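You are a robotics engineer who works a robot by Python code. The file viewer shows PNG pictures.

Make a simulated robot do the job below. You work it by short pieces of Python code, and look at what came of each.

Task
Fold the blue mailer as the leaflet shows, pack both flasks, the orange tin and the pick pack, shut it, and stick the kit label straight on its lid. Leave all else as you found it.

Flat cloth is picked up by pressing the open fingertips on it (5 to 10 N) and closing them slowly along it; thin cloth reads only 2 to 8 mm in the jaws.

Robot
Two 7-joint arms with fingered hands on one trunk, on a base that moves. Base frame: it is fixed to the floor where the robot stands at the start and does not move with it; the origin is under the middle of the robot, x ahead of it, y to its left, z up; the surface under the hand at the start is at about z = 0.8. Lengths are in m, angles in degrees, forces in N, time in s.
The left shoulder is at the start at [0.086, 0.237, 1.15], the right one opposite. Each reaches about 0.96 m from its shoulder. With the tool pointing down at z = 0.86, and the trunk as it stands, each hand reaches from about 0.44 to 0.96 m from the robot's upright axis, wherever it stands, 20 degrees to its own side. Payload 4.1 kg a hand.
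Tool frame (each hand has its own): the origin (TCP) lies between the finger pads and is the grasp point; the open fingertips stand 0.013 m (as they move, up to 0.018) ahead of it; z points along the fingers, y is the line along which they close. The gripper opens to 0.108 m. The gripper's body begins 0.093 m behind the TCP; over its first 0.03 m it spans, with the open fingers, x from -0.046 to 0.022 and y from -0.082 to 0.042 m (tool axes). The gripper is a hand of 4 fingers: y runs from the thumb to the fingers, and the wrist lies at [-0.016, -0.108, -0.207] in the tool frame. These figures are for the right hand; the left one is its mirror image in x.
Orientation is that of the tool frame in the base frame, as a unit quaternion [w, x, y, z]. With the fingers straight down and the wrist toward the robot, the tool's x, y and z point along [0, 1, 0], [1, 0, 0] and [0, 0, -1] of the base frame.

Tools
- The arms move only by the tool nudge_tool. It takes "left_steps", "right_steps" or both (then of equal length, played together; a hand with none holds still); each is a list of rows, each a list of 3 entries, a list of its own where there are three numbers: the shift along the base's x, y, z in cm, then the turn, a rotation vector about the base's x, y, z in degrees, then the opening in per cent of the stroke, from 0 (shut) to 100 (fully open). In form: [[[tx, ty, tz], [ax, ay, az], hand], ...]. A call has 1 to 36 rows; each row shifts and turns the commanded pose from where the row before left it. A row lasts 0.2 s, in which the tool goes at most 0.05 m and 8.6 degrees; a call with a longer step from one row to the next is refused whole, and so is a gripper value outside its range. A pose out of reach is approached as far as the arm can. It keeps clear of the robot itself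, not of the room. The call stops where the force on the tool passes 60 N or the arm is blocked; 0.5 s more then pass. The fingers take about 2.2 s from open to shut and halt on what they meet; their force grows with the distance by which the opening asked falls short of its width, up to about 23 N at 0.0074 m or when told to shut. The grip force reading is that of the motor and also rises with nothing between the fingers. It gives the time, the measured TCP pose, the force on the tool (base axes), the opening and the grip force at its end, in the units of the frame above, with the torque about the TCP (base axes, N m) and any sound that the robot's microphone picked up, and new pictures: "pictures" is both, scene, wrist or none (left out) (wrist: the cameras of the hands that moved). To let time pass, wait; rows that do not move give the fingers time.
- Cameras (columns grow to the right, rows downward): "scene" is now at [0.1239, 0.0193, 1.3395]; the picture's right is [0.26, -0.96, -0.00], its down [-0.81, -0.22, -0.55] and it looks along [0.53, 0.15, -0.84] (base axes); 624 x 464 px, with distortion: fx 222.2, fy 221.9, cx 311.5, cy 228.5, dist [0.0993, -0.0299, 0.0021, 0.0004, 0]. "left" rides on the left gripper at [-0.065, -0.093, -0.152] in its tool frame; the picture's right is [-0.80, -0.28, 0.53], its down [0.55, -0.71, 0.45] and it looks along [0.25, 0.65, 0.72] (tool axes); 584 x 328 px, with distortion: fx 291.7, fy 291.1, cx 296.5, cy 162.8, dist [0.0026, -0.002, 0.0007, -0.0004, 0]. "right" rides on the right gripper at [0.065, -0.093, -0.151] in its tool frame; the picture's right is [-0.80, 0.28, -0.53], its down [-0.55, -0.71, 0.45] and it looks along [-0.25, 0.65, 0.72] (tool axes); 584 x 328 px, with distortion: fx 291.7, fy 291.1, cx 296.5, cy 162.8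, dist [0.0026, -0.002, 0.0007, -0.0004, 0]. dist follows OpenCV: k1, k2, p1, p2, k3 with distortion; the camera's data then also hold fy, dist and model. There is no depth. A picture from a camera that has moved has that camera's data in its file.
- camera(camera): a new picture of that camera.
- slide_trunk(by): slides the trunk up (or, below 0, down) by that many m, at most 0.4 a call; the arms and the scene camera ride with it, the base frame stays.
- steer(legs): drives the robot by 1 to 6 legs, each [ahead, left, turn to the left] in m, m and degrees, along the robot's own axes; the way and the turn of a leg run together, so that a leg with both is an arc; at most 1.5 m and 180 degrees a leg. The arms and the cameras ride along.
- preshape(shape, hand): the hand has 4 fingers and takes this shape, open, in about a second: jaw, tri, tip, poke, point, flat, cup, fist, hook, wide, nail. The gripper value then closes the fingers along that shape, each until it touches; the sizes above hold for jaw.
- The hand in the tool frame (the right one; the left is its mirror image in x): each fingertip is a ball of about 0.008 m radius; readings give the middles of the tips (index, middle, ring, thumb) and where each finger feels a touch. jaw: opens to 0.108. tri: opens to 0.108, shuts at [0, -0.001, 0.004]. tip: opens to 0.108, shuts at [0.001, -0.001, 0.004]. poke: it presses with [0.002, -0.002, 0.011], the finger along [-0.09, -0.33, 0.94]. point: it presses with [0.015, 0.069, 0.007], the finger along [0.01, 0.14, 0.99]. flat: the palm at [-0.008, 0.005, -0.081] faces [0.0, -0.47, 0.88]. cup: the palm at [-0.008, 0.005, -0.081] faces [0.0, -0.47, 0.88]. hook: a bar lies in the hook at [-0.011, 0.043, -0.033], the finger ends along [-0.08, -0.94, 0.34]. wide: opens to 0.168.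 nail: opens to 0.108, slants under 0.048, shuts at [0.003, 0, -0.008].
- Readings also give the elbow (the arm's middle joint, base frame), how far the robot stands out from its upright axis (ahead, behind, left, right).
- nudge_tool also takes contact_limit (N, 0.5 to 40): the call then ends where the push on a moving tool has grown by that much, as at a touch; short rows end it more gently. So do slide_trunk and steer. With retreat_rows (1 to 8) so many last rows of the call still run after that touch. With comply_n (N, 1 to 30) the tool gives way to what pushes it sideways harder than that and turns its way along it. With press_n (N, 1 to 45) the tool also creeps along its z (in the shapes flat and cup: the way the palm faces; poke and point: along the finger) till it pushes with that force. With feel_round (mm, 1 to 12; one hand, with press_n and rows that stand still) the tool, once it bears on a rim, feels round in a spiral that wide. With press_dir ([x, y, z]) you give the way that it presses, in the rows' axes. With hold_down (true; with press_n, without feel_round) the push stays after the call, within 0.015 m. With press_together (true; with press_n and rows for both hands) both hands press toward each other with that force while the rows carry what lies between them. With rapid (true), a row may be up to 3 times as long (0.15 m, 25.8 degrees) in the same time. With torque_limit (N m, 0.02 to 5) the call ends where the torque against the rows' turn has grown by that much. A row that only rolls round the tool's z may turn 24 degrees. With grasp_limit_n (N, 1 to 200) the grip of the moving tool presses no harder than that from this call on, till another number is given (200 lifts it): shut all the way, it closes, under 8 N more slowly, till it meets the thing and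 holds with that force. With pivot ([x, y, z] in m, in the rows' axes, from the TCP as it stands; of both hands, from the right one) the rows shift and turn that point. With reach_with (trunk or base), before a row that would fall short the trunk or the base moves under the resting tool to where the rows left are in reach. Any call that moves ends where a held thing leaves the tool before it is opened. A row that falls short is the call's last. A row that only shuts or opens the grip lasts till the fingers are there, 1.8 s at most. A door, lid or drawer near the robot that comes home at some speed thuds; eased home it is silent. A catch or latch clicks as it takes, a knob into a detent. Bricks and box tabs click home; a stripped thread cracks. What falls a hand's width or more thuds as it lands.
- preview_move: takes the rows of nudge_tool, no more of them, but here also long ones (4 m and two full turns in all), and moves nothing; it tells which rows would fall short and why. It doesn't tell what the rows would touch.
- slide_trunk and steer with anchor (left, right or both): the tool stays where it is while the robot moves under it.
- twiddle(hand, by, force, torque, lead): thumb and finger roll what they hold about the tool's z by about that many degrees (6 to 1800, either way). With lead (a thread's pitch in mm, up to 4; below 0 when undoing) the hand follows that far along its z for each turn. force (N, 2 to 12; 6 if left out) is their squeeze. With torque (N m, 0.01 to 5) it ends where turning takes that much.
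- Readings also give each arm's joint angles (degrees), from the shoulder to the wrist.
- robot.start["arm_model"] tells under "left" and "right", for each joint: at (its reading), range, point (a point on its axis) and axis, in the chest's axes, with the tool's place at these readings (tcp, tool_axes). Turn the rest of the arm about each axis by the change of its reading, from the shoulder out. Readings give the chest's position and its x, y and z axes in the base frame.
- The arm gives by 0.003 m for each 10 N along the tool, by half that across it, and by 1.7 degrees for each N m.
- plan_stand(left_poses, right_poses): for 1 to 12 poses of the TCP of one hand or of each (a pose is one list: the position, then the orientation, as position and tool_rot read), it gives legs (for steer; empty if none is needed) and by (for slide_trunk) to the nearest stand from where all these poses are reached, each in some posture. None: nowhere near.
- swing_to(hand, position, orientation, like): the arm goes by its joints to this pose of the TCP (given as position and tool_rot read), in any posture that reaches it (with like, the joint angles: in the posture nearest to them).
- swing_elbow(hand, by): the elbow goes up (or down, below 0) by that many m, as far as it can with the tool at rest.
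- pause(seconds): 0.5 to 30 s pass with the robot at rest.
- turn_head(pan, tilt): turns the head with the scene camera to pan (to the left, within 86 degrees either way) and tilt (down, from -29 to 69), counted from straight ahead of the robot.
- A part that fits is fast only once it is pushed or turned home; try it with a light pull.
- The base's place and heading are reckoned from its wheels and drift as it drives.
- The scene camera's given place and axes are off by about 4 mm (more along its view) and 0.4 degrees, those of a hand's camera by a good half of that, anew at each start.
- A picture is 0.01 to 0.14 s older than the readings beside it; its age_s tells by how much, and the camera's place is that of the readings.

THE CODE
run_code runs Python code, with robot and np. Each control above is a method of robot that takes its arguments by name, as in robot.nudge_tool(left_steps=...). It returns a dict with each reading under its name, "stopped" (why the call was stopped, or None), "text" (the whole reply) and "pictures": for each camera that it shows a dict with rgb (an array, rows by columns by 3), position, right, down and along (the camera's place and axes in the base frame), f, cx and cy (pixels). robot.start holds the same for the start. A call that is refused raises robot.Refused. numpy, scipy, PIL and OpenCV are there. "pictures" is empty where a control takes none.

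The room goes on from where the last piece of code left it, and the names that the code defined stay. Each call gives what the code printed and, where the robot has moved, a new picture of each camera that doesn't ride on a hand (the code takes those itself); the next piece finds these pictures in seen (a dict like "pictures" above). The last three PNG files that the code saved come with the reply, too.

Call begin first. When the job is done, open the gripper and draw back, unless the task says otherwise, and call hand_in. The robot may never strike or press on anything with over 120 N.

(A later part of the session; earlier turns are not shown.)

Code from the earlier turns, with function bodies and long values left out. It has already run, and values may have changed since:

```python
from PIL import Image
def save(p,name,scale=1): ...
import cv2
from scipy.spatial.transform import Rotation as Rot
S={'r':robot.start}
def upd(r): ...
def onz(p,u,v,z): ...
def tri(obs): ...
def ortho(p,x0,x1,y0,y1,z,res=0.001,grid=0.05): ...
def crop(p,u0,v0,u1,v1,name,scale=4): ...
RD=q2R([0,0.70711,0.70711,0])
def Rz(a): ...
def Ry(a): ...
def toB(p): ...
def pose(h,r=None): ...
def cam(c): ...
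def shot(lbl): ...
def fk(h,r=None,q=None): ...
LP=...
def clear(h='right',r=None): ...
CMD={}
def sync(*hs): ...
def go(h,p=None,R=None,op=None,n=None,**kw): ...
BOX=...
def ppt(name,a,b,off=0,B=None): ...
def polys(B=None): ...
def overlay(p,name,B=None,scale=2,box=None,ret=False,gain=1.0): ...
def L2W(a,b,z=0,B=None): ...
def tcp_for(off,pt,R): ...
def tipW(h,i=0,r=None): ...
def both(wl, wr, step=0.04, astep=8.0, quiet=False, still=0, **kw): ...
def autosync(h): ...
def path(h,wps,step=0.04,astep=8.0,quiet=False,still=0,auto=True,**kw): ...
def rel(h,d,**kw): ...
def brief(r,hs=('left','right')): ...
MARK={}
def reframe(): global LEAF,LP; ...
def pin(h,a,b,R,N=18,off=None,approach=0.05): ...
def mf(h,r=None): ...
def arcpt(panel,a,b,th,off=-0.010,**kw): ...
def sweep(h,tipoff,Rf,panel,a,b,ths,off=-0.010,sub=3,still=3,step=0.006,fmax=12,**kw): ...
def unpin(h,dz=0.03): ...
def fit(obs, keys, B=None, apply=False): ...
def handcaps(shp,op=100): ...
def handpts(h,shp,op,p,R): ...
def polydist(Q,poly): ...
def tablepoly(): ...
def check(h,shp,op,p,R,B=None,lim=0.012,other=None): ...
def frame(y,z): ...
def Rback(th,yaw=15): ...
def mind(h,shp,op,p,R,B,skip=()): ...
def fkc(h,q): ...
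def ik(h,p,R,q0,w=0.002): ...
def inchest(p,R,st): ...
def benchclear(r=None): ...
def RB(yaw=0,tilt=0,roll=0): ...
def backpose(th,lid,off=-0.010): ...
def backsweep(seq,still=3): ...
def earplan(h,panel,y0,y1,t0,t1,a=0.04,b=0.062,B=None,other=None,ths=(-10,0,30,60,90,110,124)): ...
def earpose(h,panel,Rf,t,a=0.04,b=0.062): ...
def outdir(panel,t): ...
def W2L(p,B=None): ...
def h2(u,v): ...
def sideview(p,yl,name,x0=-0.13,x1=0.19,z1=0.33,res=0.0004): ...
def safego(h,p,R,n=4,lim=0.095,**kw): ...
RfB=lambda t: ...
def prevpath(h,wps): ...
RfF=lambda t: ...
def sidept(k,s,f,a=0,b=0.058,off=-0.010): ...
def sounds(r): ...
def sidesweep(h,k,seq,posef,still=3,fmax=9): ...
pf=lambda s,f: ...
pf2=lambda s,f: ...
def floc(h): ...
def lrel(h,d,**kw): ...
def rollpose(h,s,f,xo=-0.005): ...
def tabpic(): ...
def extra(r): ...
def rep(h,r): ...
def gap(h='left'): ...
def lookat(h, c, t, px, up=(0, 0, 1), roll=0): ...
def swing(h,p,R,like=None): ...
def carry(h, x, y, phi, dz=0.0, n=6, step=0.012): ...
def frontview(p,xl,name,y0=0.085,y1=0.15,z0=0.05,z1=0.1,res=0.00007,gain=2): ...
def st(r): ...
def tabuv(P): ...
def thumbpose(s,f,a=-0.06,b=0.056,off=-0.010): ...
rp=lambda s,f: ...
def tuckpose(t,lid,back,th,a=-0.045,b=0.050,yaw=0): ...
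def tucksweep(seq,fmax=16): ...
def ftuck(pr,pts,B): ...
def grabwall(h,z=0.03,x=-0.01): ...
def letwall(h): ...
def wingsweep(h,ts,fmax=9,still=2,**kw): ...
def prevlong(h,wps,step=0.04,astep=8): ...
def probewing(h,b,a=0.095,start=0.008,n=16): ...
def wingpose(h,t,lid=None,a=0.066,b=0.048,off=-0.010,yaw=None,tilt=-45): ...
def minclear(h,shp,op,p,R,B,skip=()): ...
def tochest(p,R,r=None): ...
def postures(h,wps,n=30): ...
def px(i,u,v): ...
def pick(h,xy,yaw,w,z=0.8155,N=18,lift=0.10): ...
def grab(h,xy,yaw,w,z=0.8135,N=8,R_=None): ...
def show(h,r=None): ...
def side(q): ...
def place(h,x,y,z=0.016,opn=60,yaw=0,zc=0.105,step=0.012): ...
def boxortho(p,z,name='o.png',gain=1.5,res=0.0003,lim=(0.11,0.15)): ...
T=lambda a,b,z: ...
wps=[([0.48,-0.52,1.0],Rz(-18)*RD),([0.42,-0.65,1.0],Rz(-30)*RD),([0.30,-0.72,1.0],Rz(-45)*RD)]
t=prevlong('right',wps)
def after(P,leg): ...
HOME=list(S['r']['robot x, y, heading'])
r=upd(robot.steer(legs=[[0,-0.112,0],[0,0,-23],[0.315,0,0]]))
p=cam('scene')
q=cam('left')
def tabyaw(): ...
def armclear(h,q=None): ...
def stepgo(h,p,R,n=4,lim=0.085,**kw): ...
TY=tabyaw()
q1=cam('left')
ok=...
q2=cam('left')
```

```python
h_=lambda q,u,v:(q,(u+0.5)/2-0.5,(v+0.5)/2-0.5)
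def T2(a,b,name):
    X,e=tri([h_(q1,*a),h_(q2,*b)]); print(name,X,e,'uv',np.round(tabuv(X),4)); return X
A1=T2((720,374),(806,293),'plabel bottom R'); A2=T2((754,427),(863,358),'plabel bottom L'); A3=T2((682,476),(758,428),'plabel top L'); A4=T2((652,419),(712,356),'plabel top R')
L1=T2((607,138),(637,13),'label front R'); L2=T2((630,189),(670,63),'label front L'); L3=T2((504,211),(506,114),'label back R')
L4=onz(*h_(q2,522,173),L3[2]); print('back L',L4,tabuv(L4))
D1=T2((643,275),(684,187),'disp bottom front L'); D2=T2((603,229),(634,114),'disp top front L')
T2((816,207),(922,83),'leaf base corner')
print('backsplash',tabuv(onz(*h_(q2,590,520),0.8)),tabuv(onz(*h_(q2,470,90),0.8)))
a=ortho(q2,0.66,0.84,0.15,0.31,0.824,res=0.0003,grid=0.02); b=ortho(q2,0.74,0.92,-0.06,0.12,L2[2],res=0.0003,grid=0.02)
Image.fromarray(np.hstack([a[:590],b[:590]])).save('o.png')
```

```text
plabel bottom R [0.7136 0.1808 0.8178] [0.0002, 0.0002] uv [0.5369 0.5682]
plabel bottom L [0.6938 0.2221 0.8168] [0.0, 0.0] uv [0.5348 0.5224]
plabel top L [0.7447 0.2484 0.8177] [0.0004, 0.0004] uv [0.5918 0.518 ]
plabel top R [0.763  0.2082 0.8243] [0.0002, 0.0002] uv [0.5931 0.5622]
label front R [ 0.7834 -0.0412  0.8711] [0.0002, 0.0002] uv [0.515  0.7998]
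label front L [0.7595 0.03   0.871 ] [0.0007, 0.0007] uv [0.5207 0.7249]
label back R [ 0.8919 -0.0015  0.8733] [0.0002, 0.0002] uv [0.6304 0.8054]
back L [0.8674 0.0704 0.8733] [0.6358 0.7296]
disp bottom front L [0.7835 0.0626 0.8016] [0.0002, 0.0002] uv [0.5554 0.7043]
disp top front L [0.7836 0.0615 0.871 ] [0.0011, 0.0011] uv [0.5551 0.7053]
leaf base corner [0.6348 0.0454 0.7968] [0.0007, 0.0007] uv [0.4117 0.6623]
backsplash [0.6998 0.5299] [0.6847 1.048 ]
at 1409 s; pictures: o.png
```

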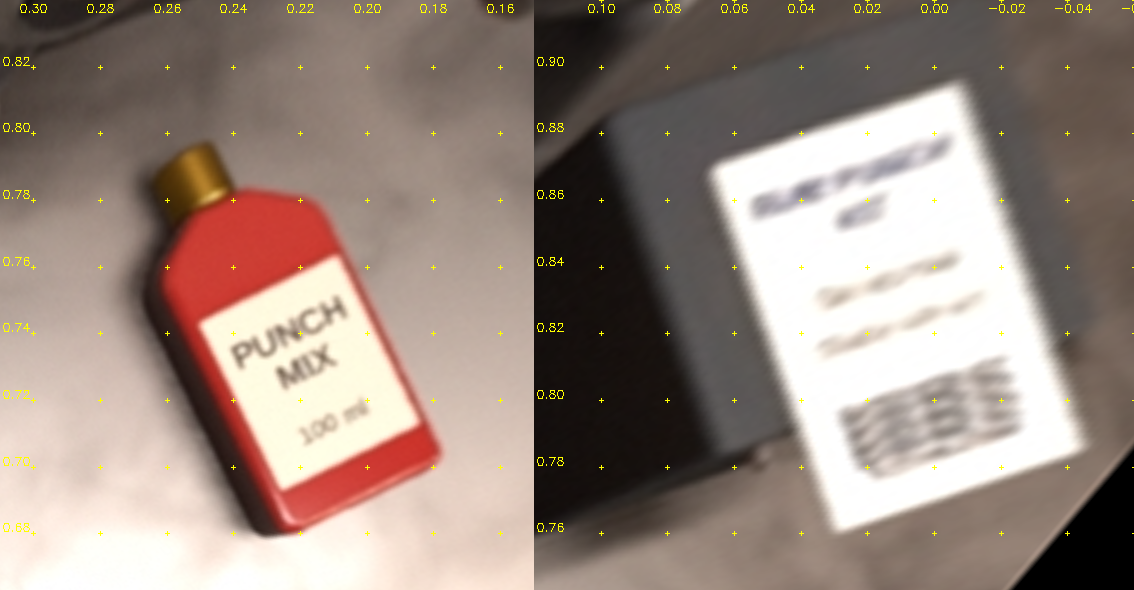

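```python
LAB=dict(frontR=toB(L1),frontL=toB(L2),backR=toB(L3),backL=toB(L4),disp=toB(D1))
for k,v in (('labFR',L1),('labFL',L2),('labBR',L3),('labBL',L4),('disp',D1)): MARK[k]=v.copy()
Rg=Rz(26-90)*RD
for yw in (-64,-40,-20,0):
    print(yw,prevlong('left',[([0.7276,0.2154,0.83],Rg),([0.47,0.14,0.83],Rz(yw)*RD)])[:80])
go('left',[0.7276,0.2154,0.90],Rg,quiet=True); print(armclear('left'))
grab('left',(0.7276,0.2154),26-90,0.054,N=8); print(armclear('left'))
def sideL(q): return cv2.resize(q['rgb'][120:328,250:460],None,fx=2.2,fy=2.2,interpolation=cv2.INTER_CUBIC)
ims=[sideL(cam('left'))]
r=rel('left',[0,0,0.008],step=0.004,auto=False,quiet=True); show('left'); ims.append(sideL(cam('left')))
r=upd(robot.pause(seconds=3)); show('left'); ims.append(sideL(cam('left')))
Image.fromarray(np.hstack(ims)).save('c.png')
```

```text
-64 every row is in reach
-40 every row is in reach
-20 every row is in reach
0 every row is in reach
{'box': 0.152, 'leaf': 0.276, 'wall': 0.126, 'low': 0.268}
down [0.7289 0.2161 0.8126] [-0.4  0.3 -0.3] False
t1417.8 z0.8127 op 0.0502 gf 8.0 F [-0.  -0.1  0. ] touch [(24.3, 4.0), (23.9, 4.1), (24.1, 0.1), (-33.5, 3.1)] tips [(29.6, 4.0), (29.4, 3.5), (30.3, 0.2), (-38.0, 2.9)]  
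{'box': 0.107, 'leaf': 0.29, 'wall': 0.125, 'low': 0.181}
t1418.9 z0.8216 op 0.0494 gf 7.6 F [ 0.3  0.4 -1.4] touch [(24.6, 4.0), (24.3, 3.9), (24.4, -0.4), (-31.4, 2.6)] tips [(29.4, 4.2), (29.4, 3.5), (30.3, 0.2), (-38.0, 2.9)]  
t1421.9 z0.8214 op 0.0494 gf 8.1 F [ 0.2  0.1 -1.3] touch [(23.2, 4.1), (23.7, 3.9), (23.7, 0.3), (-32.7, 2.9)] tips [(29.4, 4.2), (29.8, 3.9), (30.3, 0.2), (-38.0, 2.9)]
at 1422 s; pictures: scene, c.png
```

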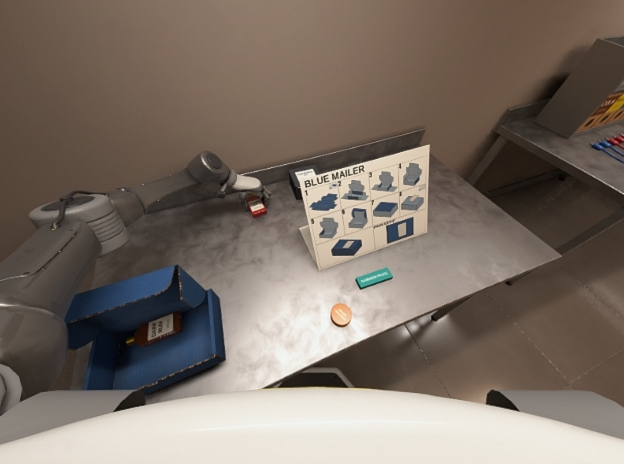

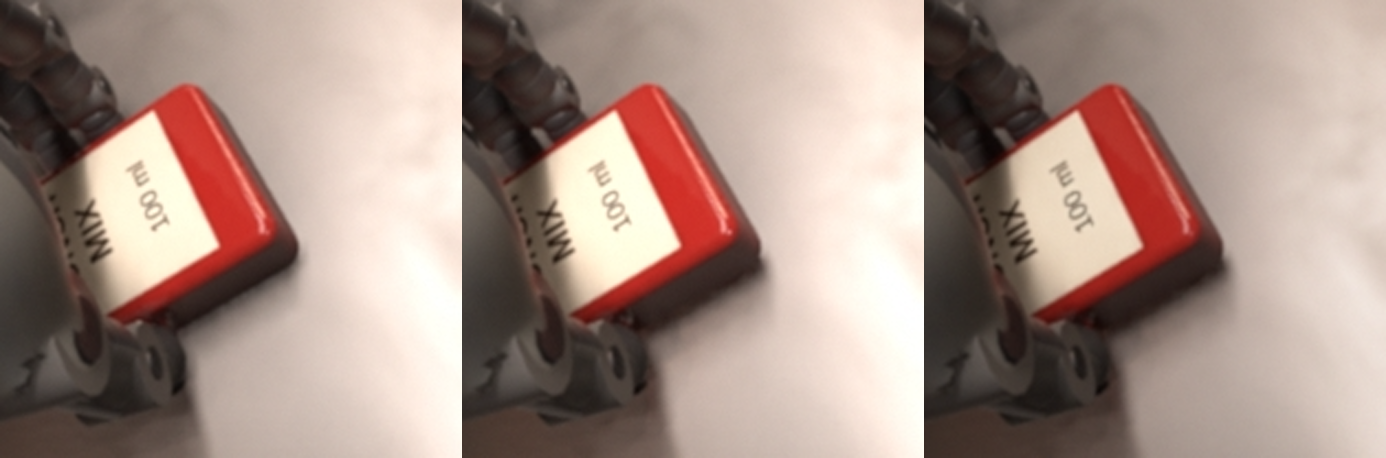

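```python
def elbowup(h,by):
    r=upd(robot.swing_elbow(hand=h,by=by)); print('elbow',np.round(fk(h)[3],2),r[h+'_joint angles'],armclear(h),r['stopped'])
a=CMD['left'][0].copy(); b=np.array([0.45,0.14,0.822])
for s in np.linspace(0,1,7)[1:]:
    if armclear('left')['box']<0.14: elbowup('left',0.08)
    r=go('left',a+(b-a)*s,Rz(-64+52*s)*RD,quiet=True,auto=False,step=0.012,astep=3); print(np.round(fk('left')[3],2),armclear('left'),r['left_opening'],r['stopped'])
    if r['stopped'] or armclear('left')['box']<0.085 or 'out of reach' in r['text']: break
show('left')
```

```text
elbow [0.42 0.42 1.2 ] [70.2, 44.6, -109.9, 54.2, -15.5, 33.7, 92.0] {'box': 0.177, 'leaf': 0.287, 'wall': 0.126, 'low': 0.189} None
[0.4  0.45 1.23] {'box': 0.197, 'leaf': 0.254, 'wall': 0.186, 'low': 0.189} 0.049 None
[0.4  0.46 1.26] {'box': 0.181, 'leaf': 0.229, 'wall': 0.245, 'low': 0.189} 0.0491 None
[0.4  0.45 1.28] {'box': 0.14, 'leaf': 0.212, 'wall': 0.303, 'low': 0.188} 0.0494 None
[0.4  0.45 1.28] {'box': 0.098, 'leaf': 0.205, 'wall': 0.337, 'low': 0.187} 0.0494 None
elbow [0.43 0.41 1.32] [90.7, 47.9, -144.6, 110.7, -19.9, -32.6, 139.8] {'box': 0.109, 'leaf': 0.205, 'wall': 0.324, 'low': 0.188} None
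[0.43 0.41 1.29] {'box': 0.079, 'leaf': 0.211, 'wall': 0.336, 'low': 0.187} 0.0504 None
t1431.0 z0.8214 op 0.0504 gf 8.5 F [ 0.6  0.5 -0.7] touch [(24.3, 4.4), (24.2, 2.9), (23.8, 1.3), (-31.5, 3.1)] tips [(29.5, 4.3), (29.7, 2.8), (30.3, 1.2), (-38.0, 2.9)]
at 1431 s; pictures: scene
```

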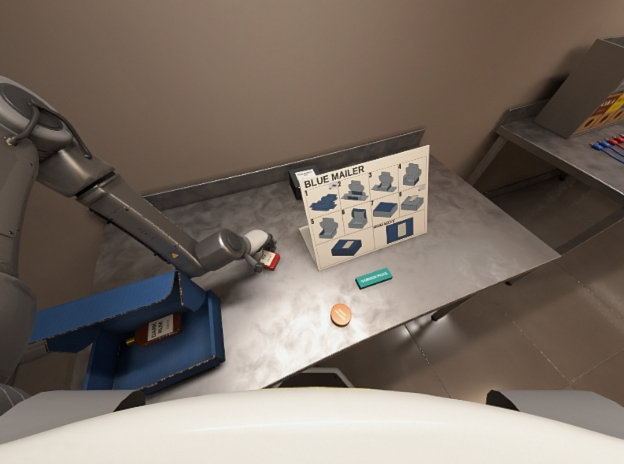

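```python
a=CMD['left'][0].copy(); print(a)
for p_,yw in [(a+[0,-0.01,0],-10),(a+[-0.008,-0.025,0],0)]:
    t=prevlong('left',[(p_,Rz(yw)*RD)])
    if 'every' not in t: print(t[:200]); break
    r=go('left',p_,Rz(yw)*RD,quiet=True,auto=False,step=0.01,astep=3); print(armclear('left'),r['left_joint angles'])
    if armclear('left')['box']<0.072: break
r=rel('left',[0,0,-0.012],step=0.002,contact_limit=2,auto=False,quiet=True); show('left')
r=go('left',op=66,n=1,still=3,auto=False,quiet=True)
pp_,RR_=pose('left'); MARK['punch']=pp_+RR_.apply([0.006,-0.004,0]); MARK['punchdir']=MARK['punch']+RR_.apply([0.05,0,0]); print(MARK['punch'],tabuv(MARK['punch']))
r=rel('left',[0.01,0,0.05],step=0.015,auto=False,quiet=True); print(armclear('left'),r['left_joint angles'])
p=cam('scene'); crop(p,150,170,400,370,'c.png',4)
```

```text
[0.4963 0.1526 0.8219]
{'box': 0.083, 'leaf': 0.198, 'wall': 0.338, 'low': 0.188} [81.9, 47.8, -134.1, 124.9, 1.1, -59.9, 132.0]
{'box': 0.081, 'leaf': 0.184, 'wall': 0.343, 'low': 0.188} [75.1, 45.9, -124.6, 127.0, 9.2, -72.2, 131.4]
t1435.5 z0.8144 op 0.0502 gf 8.0 F [-0.6 -0.2 -0.5] touch [(23.7, 4.0), (23.3, 3.4), (24.3, 1.5), (-31.9, 3.6)] tips [(30.1, 3.9), (30.6, 4.2), (29.3, 0.7), (-38.0, 1.7)] stopped in row 7 (left hand): the force on the tool changed by as much as was asked; the commanded pose now lies on the row's line, as far along as the tool got 
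[0.485  0.1344 0.8145] [0.3083 0.5221]
{'box': 0.112, 'leaf': 0.185, 'wall': 0.34, 'low': 0.229} [79.5, 49.3, -122.4, 131.5, 13.8, -72.3, 128.6]
at 1439 s; pictures: scene, c.png
```

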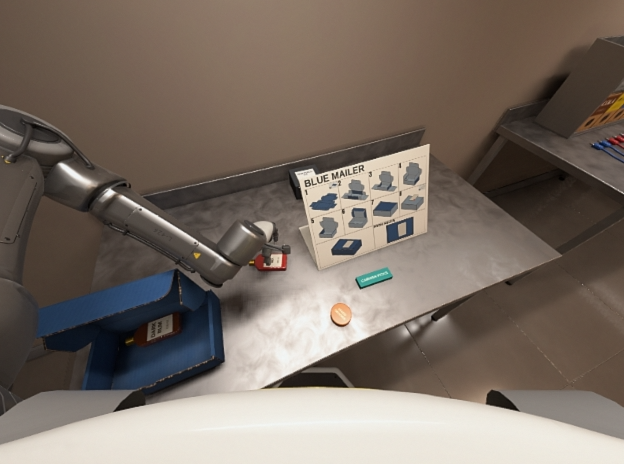

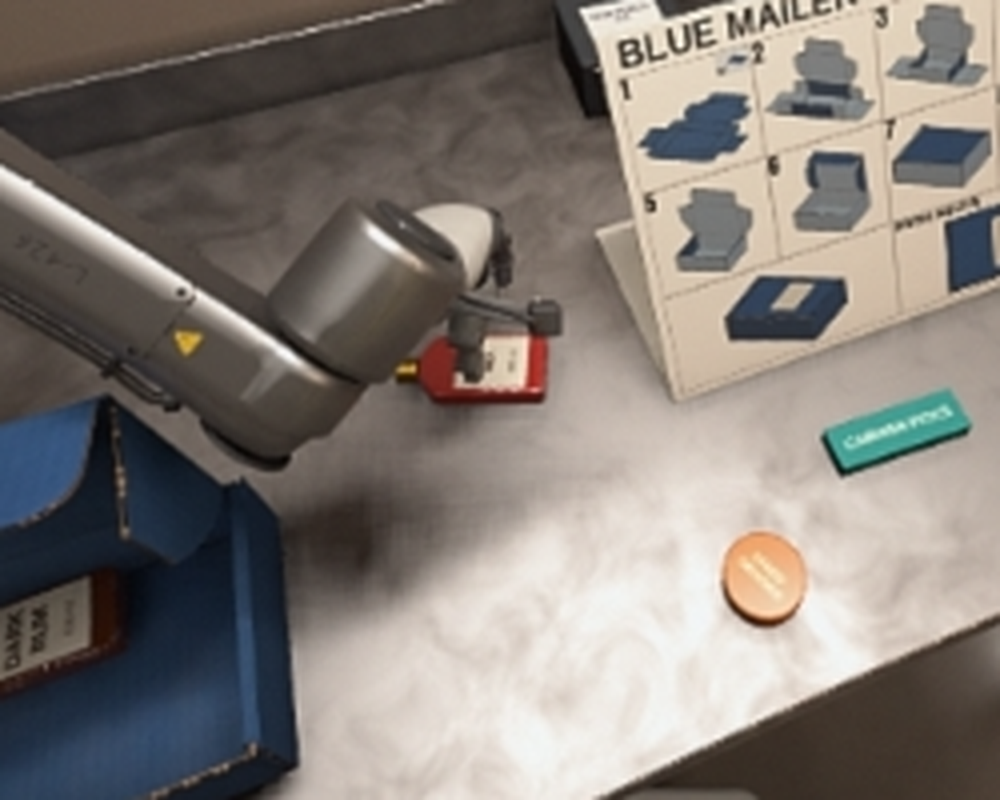

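```python
stepgo('left',[0.56,0.18,1.0],Rz(-30)*RD,n=3); stepgo('left',[0.55,0.26,1.2],Rz(-60)*Ry(-10)*RD,n=3)
r=upd(robot.steer(legs=[[-0.30,0,0],[0,0,23],[0,0.105,0]])); print(r['stopped'], r['robot x, y, heading'],HOME); reframe(); print(clear(),benchclear())
p=cam('scene'); overlay(p,'s.png')
```

```text
{'box': 0.203, 'leaf': 0.234, 'wall': 0.34, 'low': 0.366} [100.9, 69.6, -128.1, 129.9, 24.0, -31.5, 91.3]
{'box': 0.329, 'leaf': 0.432, 'wall': 0.284, 'low': 0.546} [123.6, 92.1, -115.9, 123.2, 131.9, -34.2, -26.3]
None [-0.357, 0.0921, 22.8] [-0.3758, 0.095, 23.4]
box [0.6426 0.0181 0.    ] -1.6376000000000026 {'corner': array([0.4744, 0.2261, 0.8   ]), 'backleft': array([1.1677, 0.2208, 0.8   ]), 'frontright': array([ 0.4641, -0.4955,  0.8   ]), 'bench': array([0.225 , 0.5194, 0.8   ]), 'rum': array([ 0.5229, -0.2844,  0.82  ]), 'tin': array([ 0.5454, -0.4248,  0.82  ]), 'picks': array([ 0.6027, -0.5743,  0.82  ]), 'punch': array([ 0.7786, -0.2984,  0.8145]), 'labFR': array([ 0.9832, -0.5777,  0.8711]), 'labFL': array([ 0.9895, -0.5028,  0.871 ]), 'labBR': array([ 1.0986, -0.5841,  0.8733]), 'labBL': array([ 1.1046, -0.5084,  0.8733]), 'disp': array([ 1.0244, -0.4825,  0.8016]), 'punchdir': array([ 0.7984, -0.2525,  0.8147])}
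0.43509328601040587 0.5694665929534284
at 1450 s; pictures: scene, s.png
```

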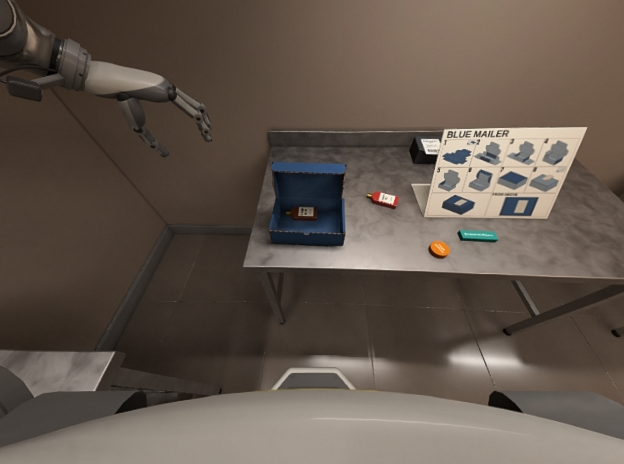

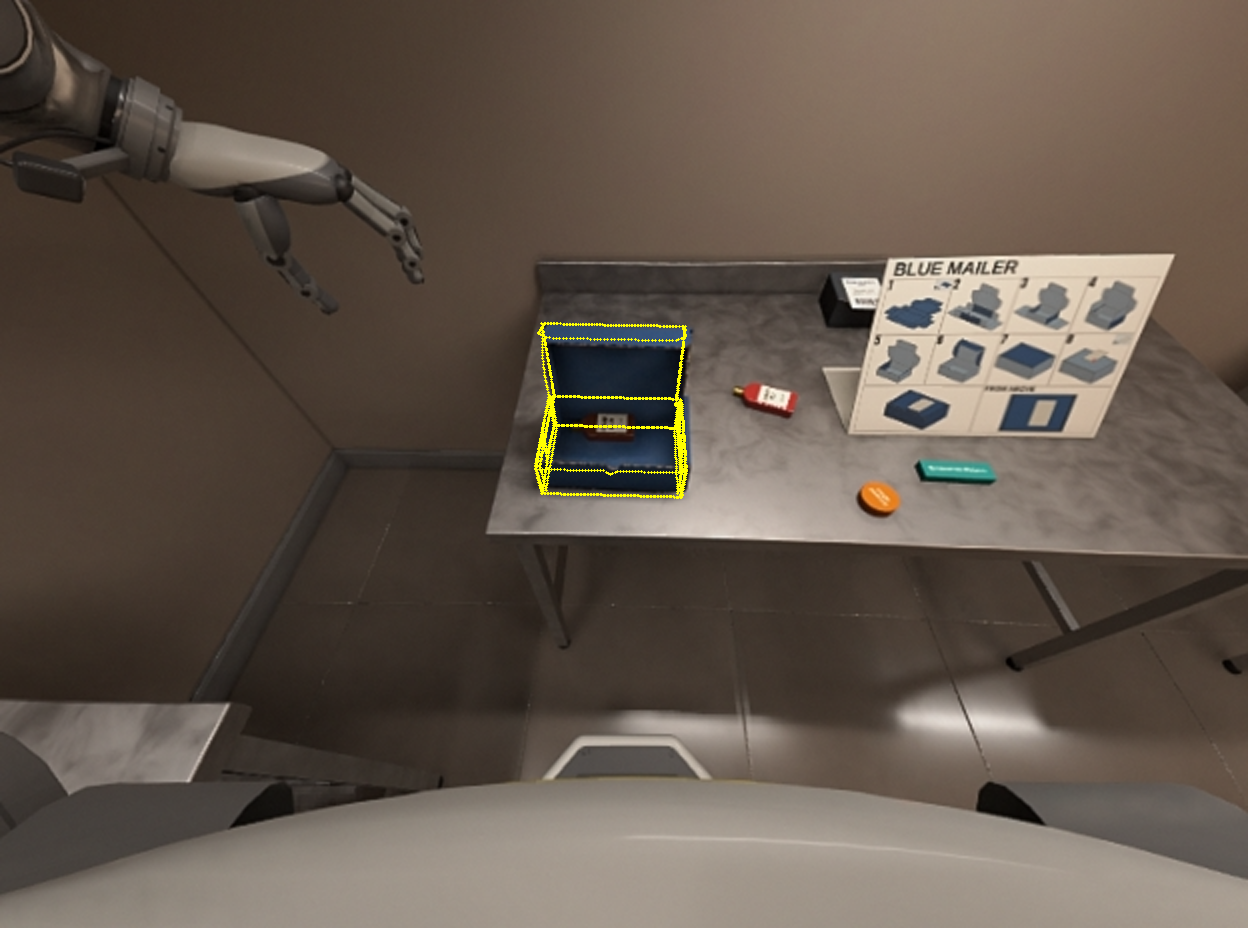

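```python
wps=[([0.42,-0.65,1.0],Rz(-30)*RD),([0.50,-0.52,0.98],Rz(-15)*RD),([0.56,-0.33,0.96],Rz(0)*RD),([0.54,-0.12,0.96],RD)]
t=prevlong('right',wps); print(t)
if 'every' in t:
    r=path('right',[w+(70,) for w in wps],quiet=True); print(r['right_joint angles'],armclear('right'))
pb1=cam('right'); overlay(pb1,'r.png',gain=1.3)
stepgo('right',[0.70,-0.31,0.92],Rz(-10)*RD,n=3)
q=cam('right'); Image.fromarray(ortho(q,0.70,0.86,-0.40,-0.20,0.824,res=0.0003,grid=0.02)).save('o.png'); overlay(q,'r2.png')
```

```text
every row is in reach
[24.2, 15.7, -34.8, 129.0, 1.9, -110.6, 44.7] {'box': 0.223, 'leaf': 0.466, 'wall': 0.711, 'low': 0.135}
{'box': 0.231, 'leaf': 0.233, 'wall': 0.55, 'low': 0.183} [29.0, 27.8, -16.5, 99.7, 15.1, -86.7, 36.3]
at 1458 s; pictures: scene, r.png, o.png, r2.png
```

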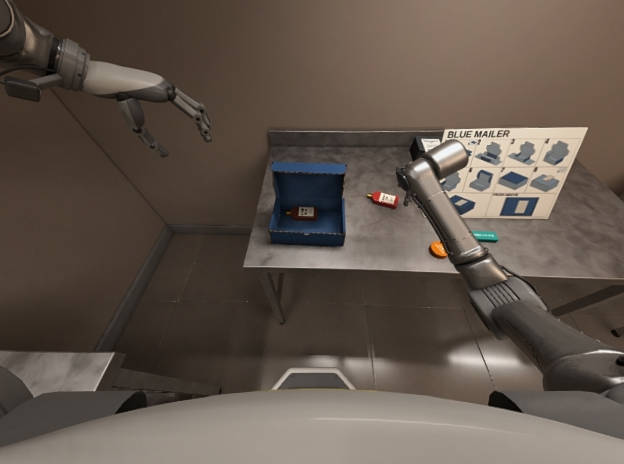

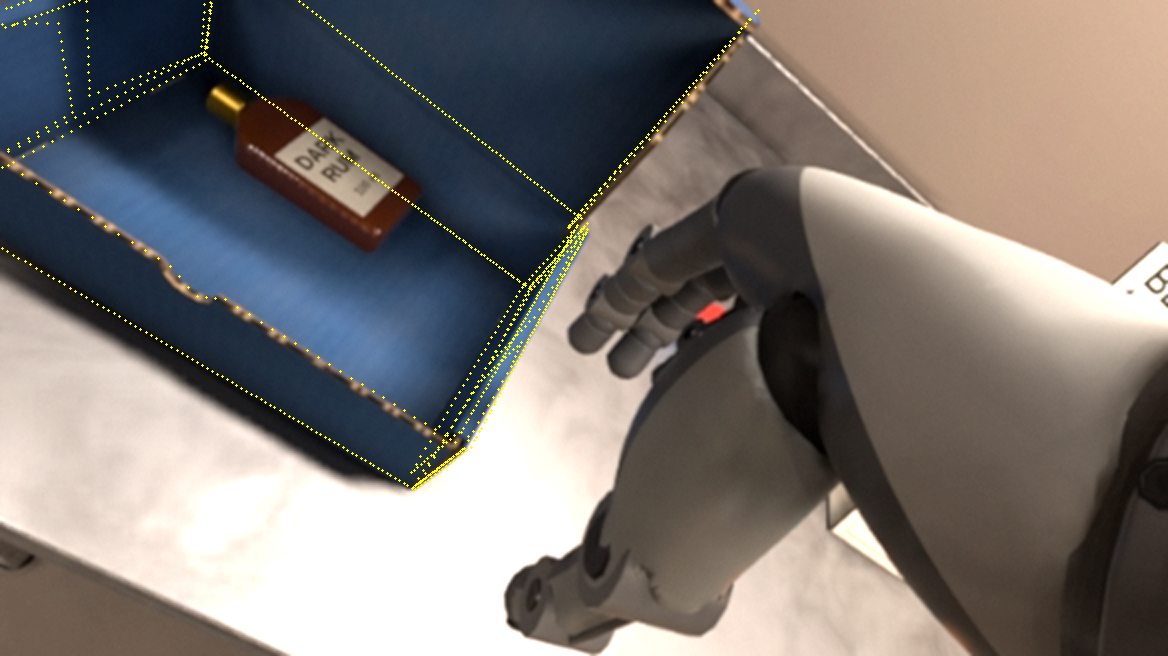

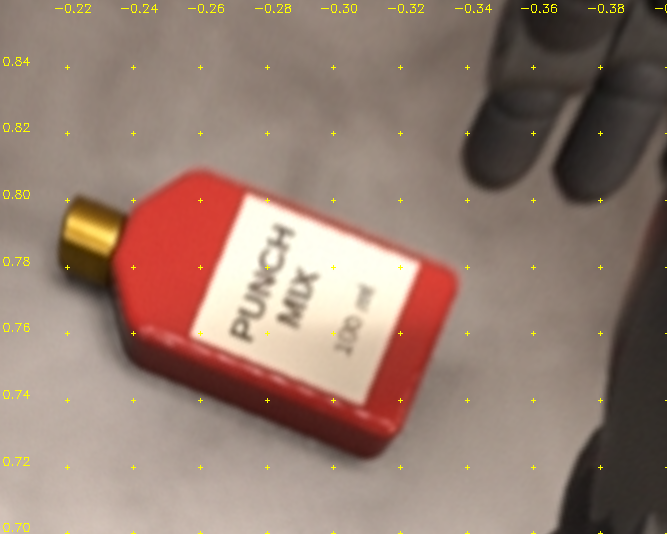

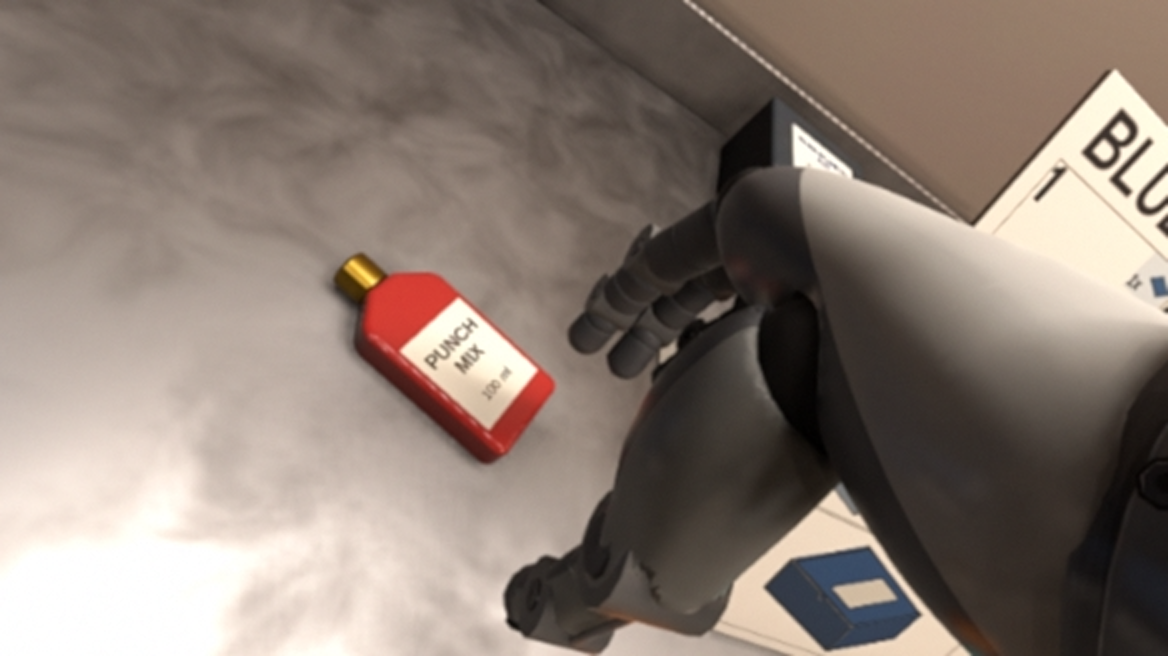

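```python
elbowup('right',0.15)
o=fit([(pb1,(455,445),'front',-0.122,0.0745),(pb1,(414,489),'base',-0.124,-0.0815),(pb1,(581,220),'lid',-0.114,0.0),(pb1,(188,296),'front',0.0,0.0635),(pb1,(760,18),'lid',-0.114,0.157)],['x','y','phi','lid'])
BOX.update(x=o['x'],y=o['y'],lid=4)
grab('right',(0.7765,-0.2813),-22,0.054,N=8); print(armclear('right'))
ims=[side(cam('right'))]
r=rel('right',[0,0,0.008],step=0.004,auto=False,quiet=True); show('right')
r=go('right',[0.58,-0.22,0.823],RB(0),quiet=True,auto=False,step=0.012,astep=3); show('right'); ims.append(side(cam('right'))); print(armclear('right'),r['right_joint angles'])
Image.fromarray(np.hstack(ims)).save('c.png')
```

```text
elbow [ 0.32 -0.52  1.13] [44.2, 57.2, -56.1, 104.1, 33.2, -68.9, 70.4] {'box': 0.231, 'leaf': 0.232, 'wall': 0.549, 'low': 0.286} None
{'x': 0.6432, 'y': 0.0183, 'phi': -2.8216, 'lid': 9.6899} res mm [2.2 2.  2.3 2.3 0.9]
down [ 0.7775 -0.2815  0.8147] [-0.9 -0.7 -0.7] False
t1466.5 z0.8148 op 0.0510 gf 8.1 F [0.2 0.1 0. ] touch [(26.7, 3.8), (26.6, 3.7), (27.7, -0.7), (-29.3, 3.4)] tips [(33.1, 4.1), (33.1, 4.1), (33.6, -0.3), (-35.2, 2.7)]  
{'box': 0.164, 'leaf': 0.182, 'wall': 0.472, 'low': 0.181}
t1467.6 z0.8219 op 0.0513 gf 8.0 F [ 0.7 -0.6 -1.1] touch [(27.3, 4.1), (27.3, 4.6), (27.8, 0.0), (-28.9, 3.7)] tips [(33.1, 4.1), (33.1, 4.1), (33.6, -0.3), (-35.2, 2.7)]  
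t1471.9 z0.8252 op 0.0512 gf 7.7 F [ 0.3 -0.9 -1.1] touch [(26.8, 3.9), (25.9, 4.4), (26.4, 0.9), (-29.4, 2.6)] tips [(32.1, 4.0), (33.1, 4.1), (33.6, -0.3), (-35.2, 2.7)]  
{'box': 0.18, 'leaf': 0.33, 'wall': 0.671, 'low': 0.188} [32.1, 52.3, -64.5, 116.5, 13.5, -70.6, 78.9]
at 1472 s; pictures: scene, c.png
```

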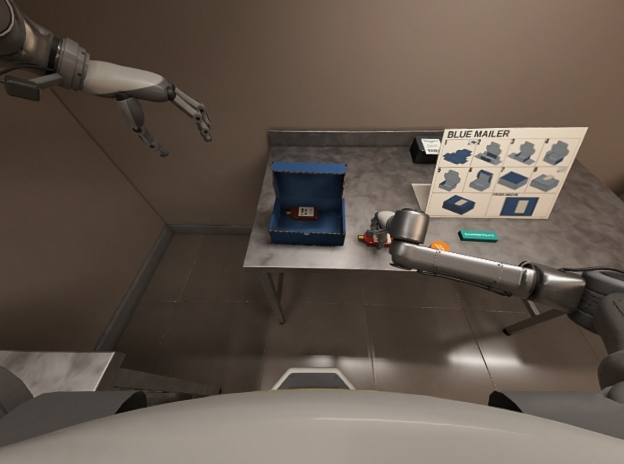

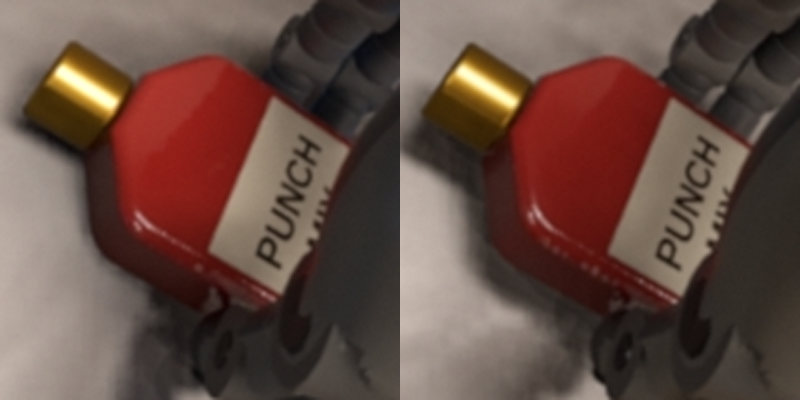

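```python
BOX.update(lid=9,phi=-2.4)
for x,y,z in [(-0.07,-0.13,0.105),(-0.04,0.026,0.105),(-0.021,0.026,0.105),(-0.021,0.026,0.088),(-0.021,0.026,0.05),(-0.021,0.026,0.017)]:
    print(x,y,z,check('right','jaw',50,L2W(x,y,z),RB(0),lim=0.015))
def place(h,x,y,z=0.016,opn=60,yaw=0,zc=0.105,step=0.012,zslow=0.045):
    R_=RB(yaw); c=CMD[h][0].copy()
    legs=[[(np.array([c[0],c[1],0.8+zc]),R_)],[(L2W(-0.075,-0.13,zc),R_),(L2W(-0.045,y,zc),R_),(L2W(min(x,-0.025),y,zc-0.003),R_)],[(L2W(x,y,0.088),R_),(L2W(x,y,max(zslow,z+0.008)),R_)]]
    for w in legs:
        r=path(h,w,step=step,quiet=True,auto=False); show(h)
        if r['stopped']: return False
    r=go(h,L2W(x,y,z-0.004),R_,quiet=True,step=0.003,contact_limit=2.2,auto=False); show(h); print(W2L(pose(h)[0]))
    if W2L(pose(h)[0])[2]>z+0.005: print('stopped high'); return False
    r=go(h,op=opn,n=1,still=3,auto=False,quiet=True); show(h)
    return True
ok=place('right',-0.020,0.026,opn=56)
pr=cam('right'); overlay(pr,'r.png',gain=1.4)
```

```text
-0.07 -0.13 0.105 pR/index2 13, sR/index2 14, iR/index2 14
-0.04 0.026 0.105 
-0.021 0.026 0.105 
-0.021 0.026 0.088 
-0.021 0.026 0.05 front/thumb1 14
-0.021 0.026 0.017 base/index2 3, base/mid2 3, base/thumb2 4, table/index2 5, table/mid2 5, front/thumb0 5, table/thumb2 6, base/ring2 7, table/ring2 9, front/thumb1 11
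t1473.8 z0.9069 op 0.0512 gf 8.0 F [ 0.7 -0.4 -1.3] touch [(27.2, 4.5), (27.0, 3.8), (26.4, 1.1), (-29.5, 2.9)] tips [(32.1, 4.0), (33.1, 4.1), (32.6, 1.4), (-35.2, 2.7)]  
t1479.5 z0.9038 op 0.0512 gf 7.7 F [ 0.  -0.7 -2.3] touch [(26.7, 4.2), (27.0, 3.7), (27.2, 1.6), (-28.7, 3.1)] tips [(32.1, 4.0), (33.1, 4.1), (32.6, 1.4), (-35.2, 2.7)]  
t1481.2 z0.8453 op 0.0512 gf 8.4 F [-0.2 -0.3 -1.6] touch [(27.3, 3.6), (26.9, 4.2), (27.0, 1.1), (-29.2, 2.4)] tips [(32.1, 4.0), (33.1, 4.1), (32.6, 1.4), (-35.2, 2.7)]  
t1483.4 z0.8271 op 0.0508 gf 7.9 F [-0.5  1.1  0.1] touch [(27.0, 3.4), (32.5, 4.1), (26.7, 0.6), (-28.6, 3.8)] tips [(32.1, 4.0), (33.1, 4.1), (32.5, 0.7), (-35.2, 2.7)] stopped in row 9 (right hand): the force on the tool changed by as much as was asked; the commanded pose now lies on the row's line, as far along as the tool got 
[-0.0192  0.0266  0.0271]
stopped high
at 1483 s; pictures: scene, r.png
```

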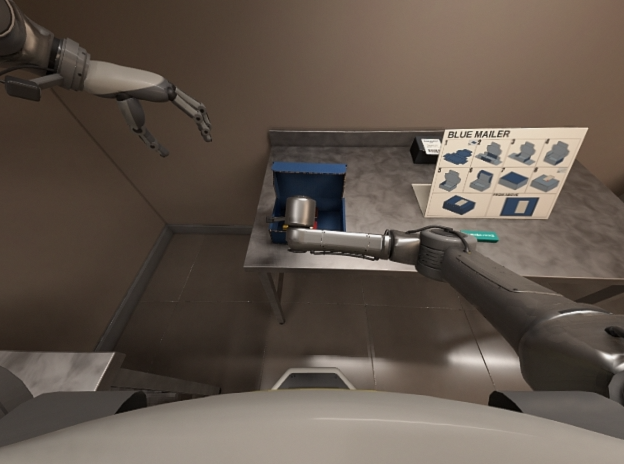

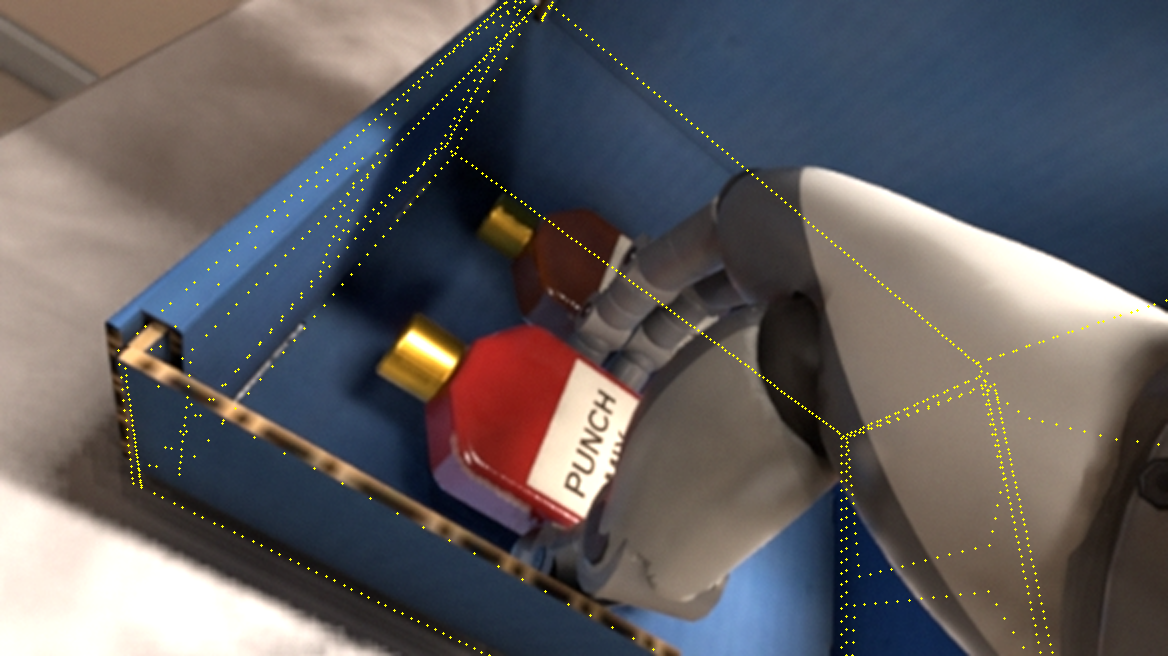

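```python
r=go('right',L2W(-0.026,0.026,0.027),quiet=True,step=0.003,auto=False); show('right')
r=go('right',L2W(-0.027,0.026,0.013),quiet=True,step=0.002,contact_limit=2.5,auto=False); show('right'); print(W2L(pose('right')[0]))
if W2L(pose('right')[0])[2]<0.0215:
    r=go('right',op=55,n=1,still=3,auto=False,quiet=True); show('right')
pr=cam('right'); overlay(pr,'r.png',gain=1.4)
```

```text
t1484.5 z0.8268 op 0.0508 gf 8.1 F [ 1.2  0.6 -1.2] touch [(27.1, 3.3), (26.6, 3.7), (26.8, 0.7), (-29.3, 3.5)] tips [(32.1, 4.0), (32.8, 3.7), (32.5, 0.7), (-35.2, 2.7)]  
t1485.6 z0.8258 op 0.0508 gf 7.8 F [ 0.2 -0.8 -1.2] touch [(26.7, 4.4), (28.1, 4.1), (26.3, 0.4), (-29.0, 2.9)] tips [(32.1, 4.0), (32.8, 3.7), (32.8, 0.5), (-35.2, 2.7)] stopped in row 3 (right hand): the force on the tool changed by as much as was asked; the commanded pose now lies on the row's line, as far along as the tool got 
[-0.0255  0.0266  0.0258]
at 1486 s; pictures: scene, r.png
```

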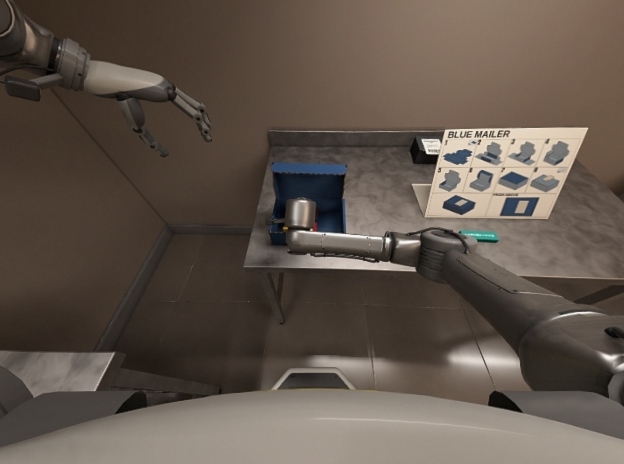

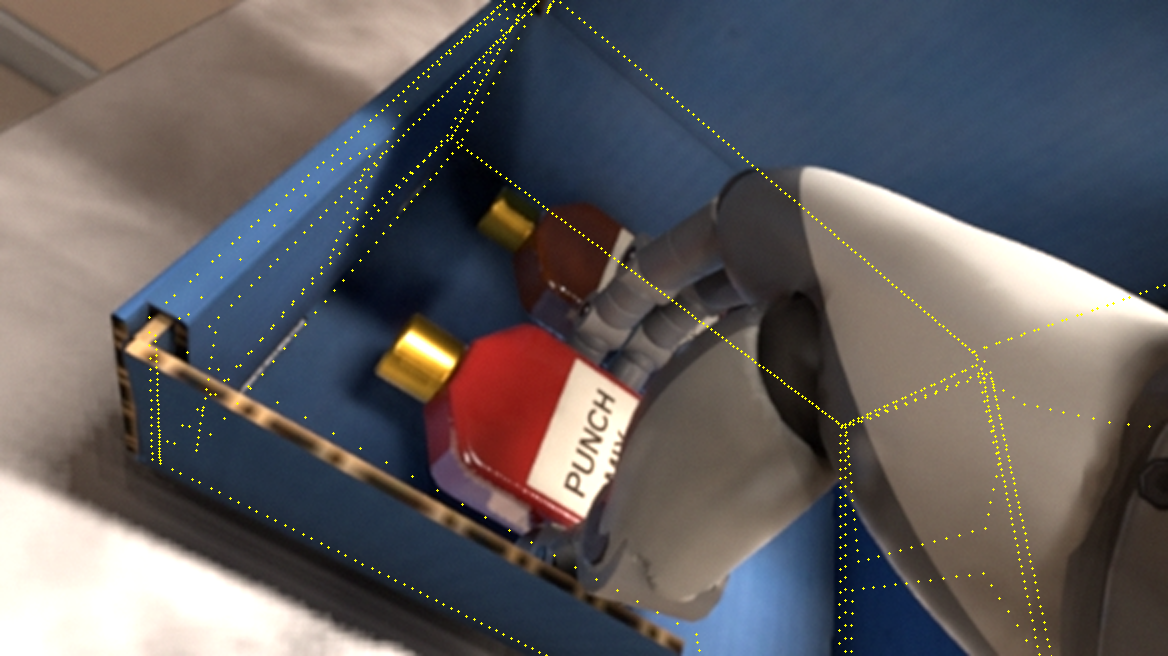

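```python
r=go('right',L2W(-0.027,0.026,0.0165),RB(0,2),quiet=True,step=0.002,contact_limit=5,auto=False); show('right'); print(W2L(pose('right')[0]))
r=go('right',op=52,n=1,still=3,auto=False,quiet=True); show('right')
pr=cam('right'); overlay(pr,'r.png',gain=1.4)
```

```text
t1486.8 z0.8257 op 0.0509 gf 8.3 F [-0.4 -0.5 -0.2] touch [(27.0, 4.0), (26.4, 4.3), (27.1, 0.9), (-29.2, 3.2)] tips [(32.1, 4.0), (32.8, 3.7), (32.8, 0.5), (-35.2, 2.7)] stopped in row 3 (right hand): the force on the tool changed by as much as was asked; the commanded pose now lies on the row's line, as far along as the tool got 
[-0.0276  0.0259  0.0257]
t1488.3 z0.8262 op 0.0559 gf 0.0 F [-0.2  0.2  0.4] touch [None, (51.5, -0.2), None, (-54.1, -18.8)] tips [(35.0, 4.3), (35.2, 4.5), (34.9, 1.1), (-37.3, 2.8)]
at 1488 s; pictures: scene, r.png
```

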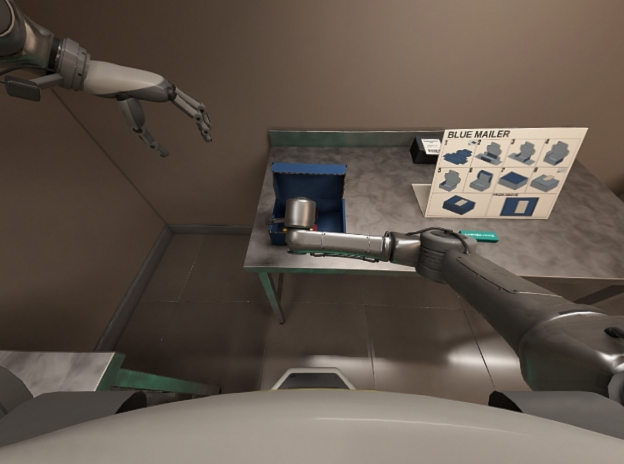

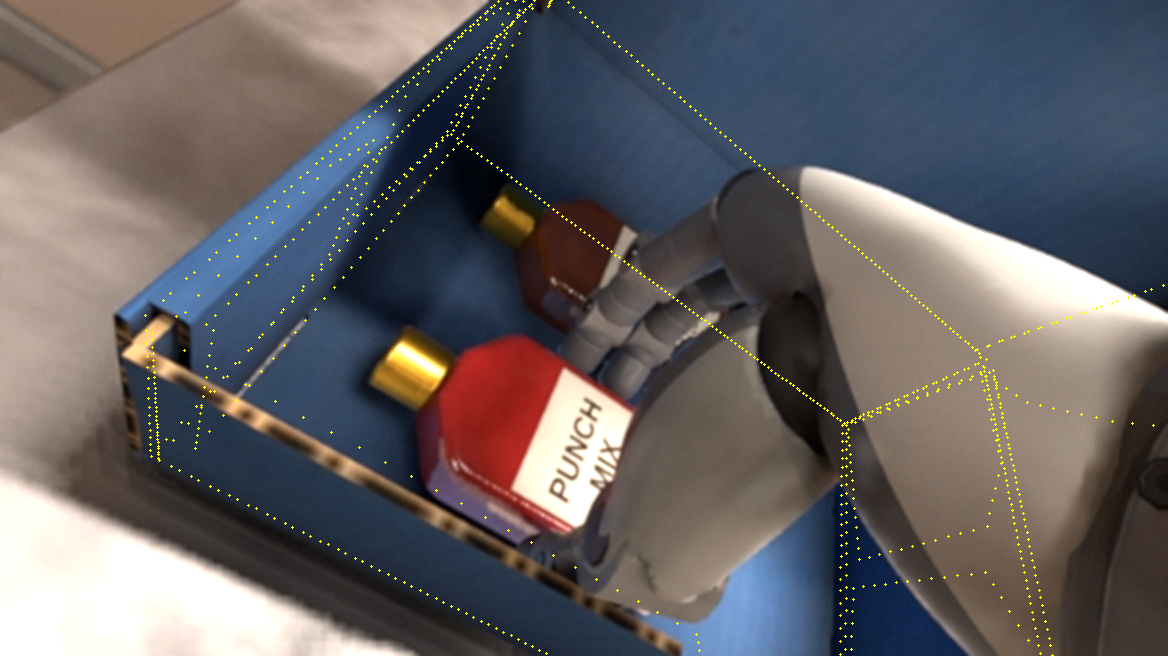

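```python
r=lrel('right',[0.002,0,0.03],step=0.006); show('right')
r=path('right',[(L2W(-0.028,0.026,0.108),RB(0)),(L2W(-0.07,0.0,0.12),RB(0)),(L2W(-0.11,-0.13,0.145),RB(0),80)],quiet=True,step=0.02,auto=False,still=2)
pr=cam('right'); overlay(pr,'r.png',gain=1.5); boxortho(pr,0.025);
```

```text
t1489.9 z0.8560 op 0.0565 gf 0.1 F [-0.2 -0.8 -0.5] touch None tips [(35.0, 4.3), (36.5, 3.3), (36.3, 1.0), (-36.8, 3.5)]
at 1493 s; pictures: scene, r.png, o.png
```

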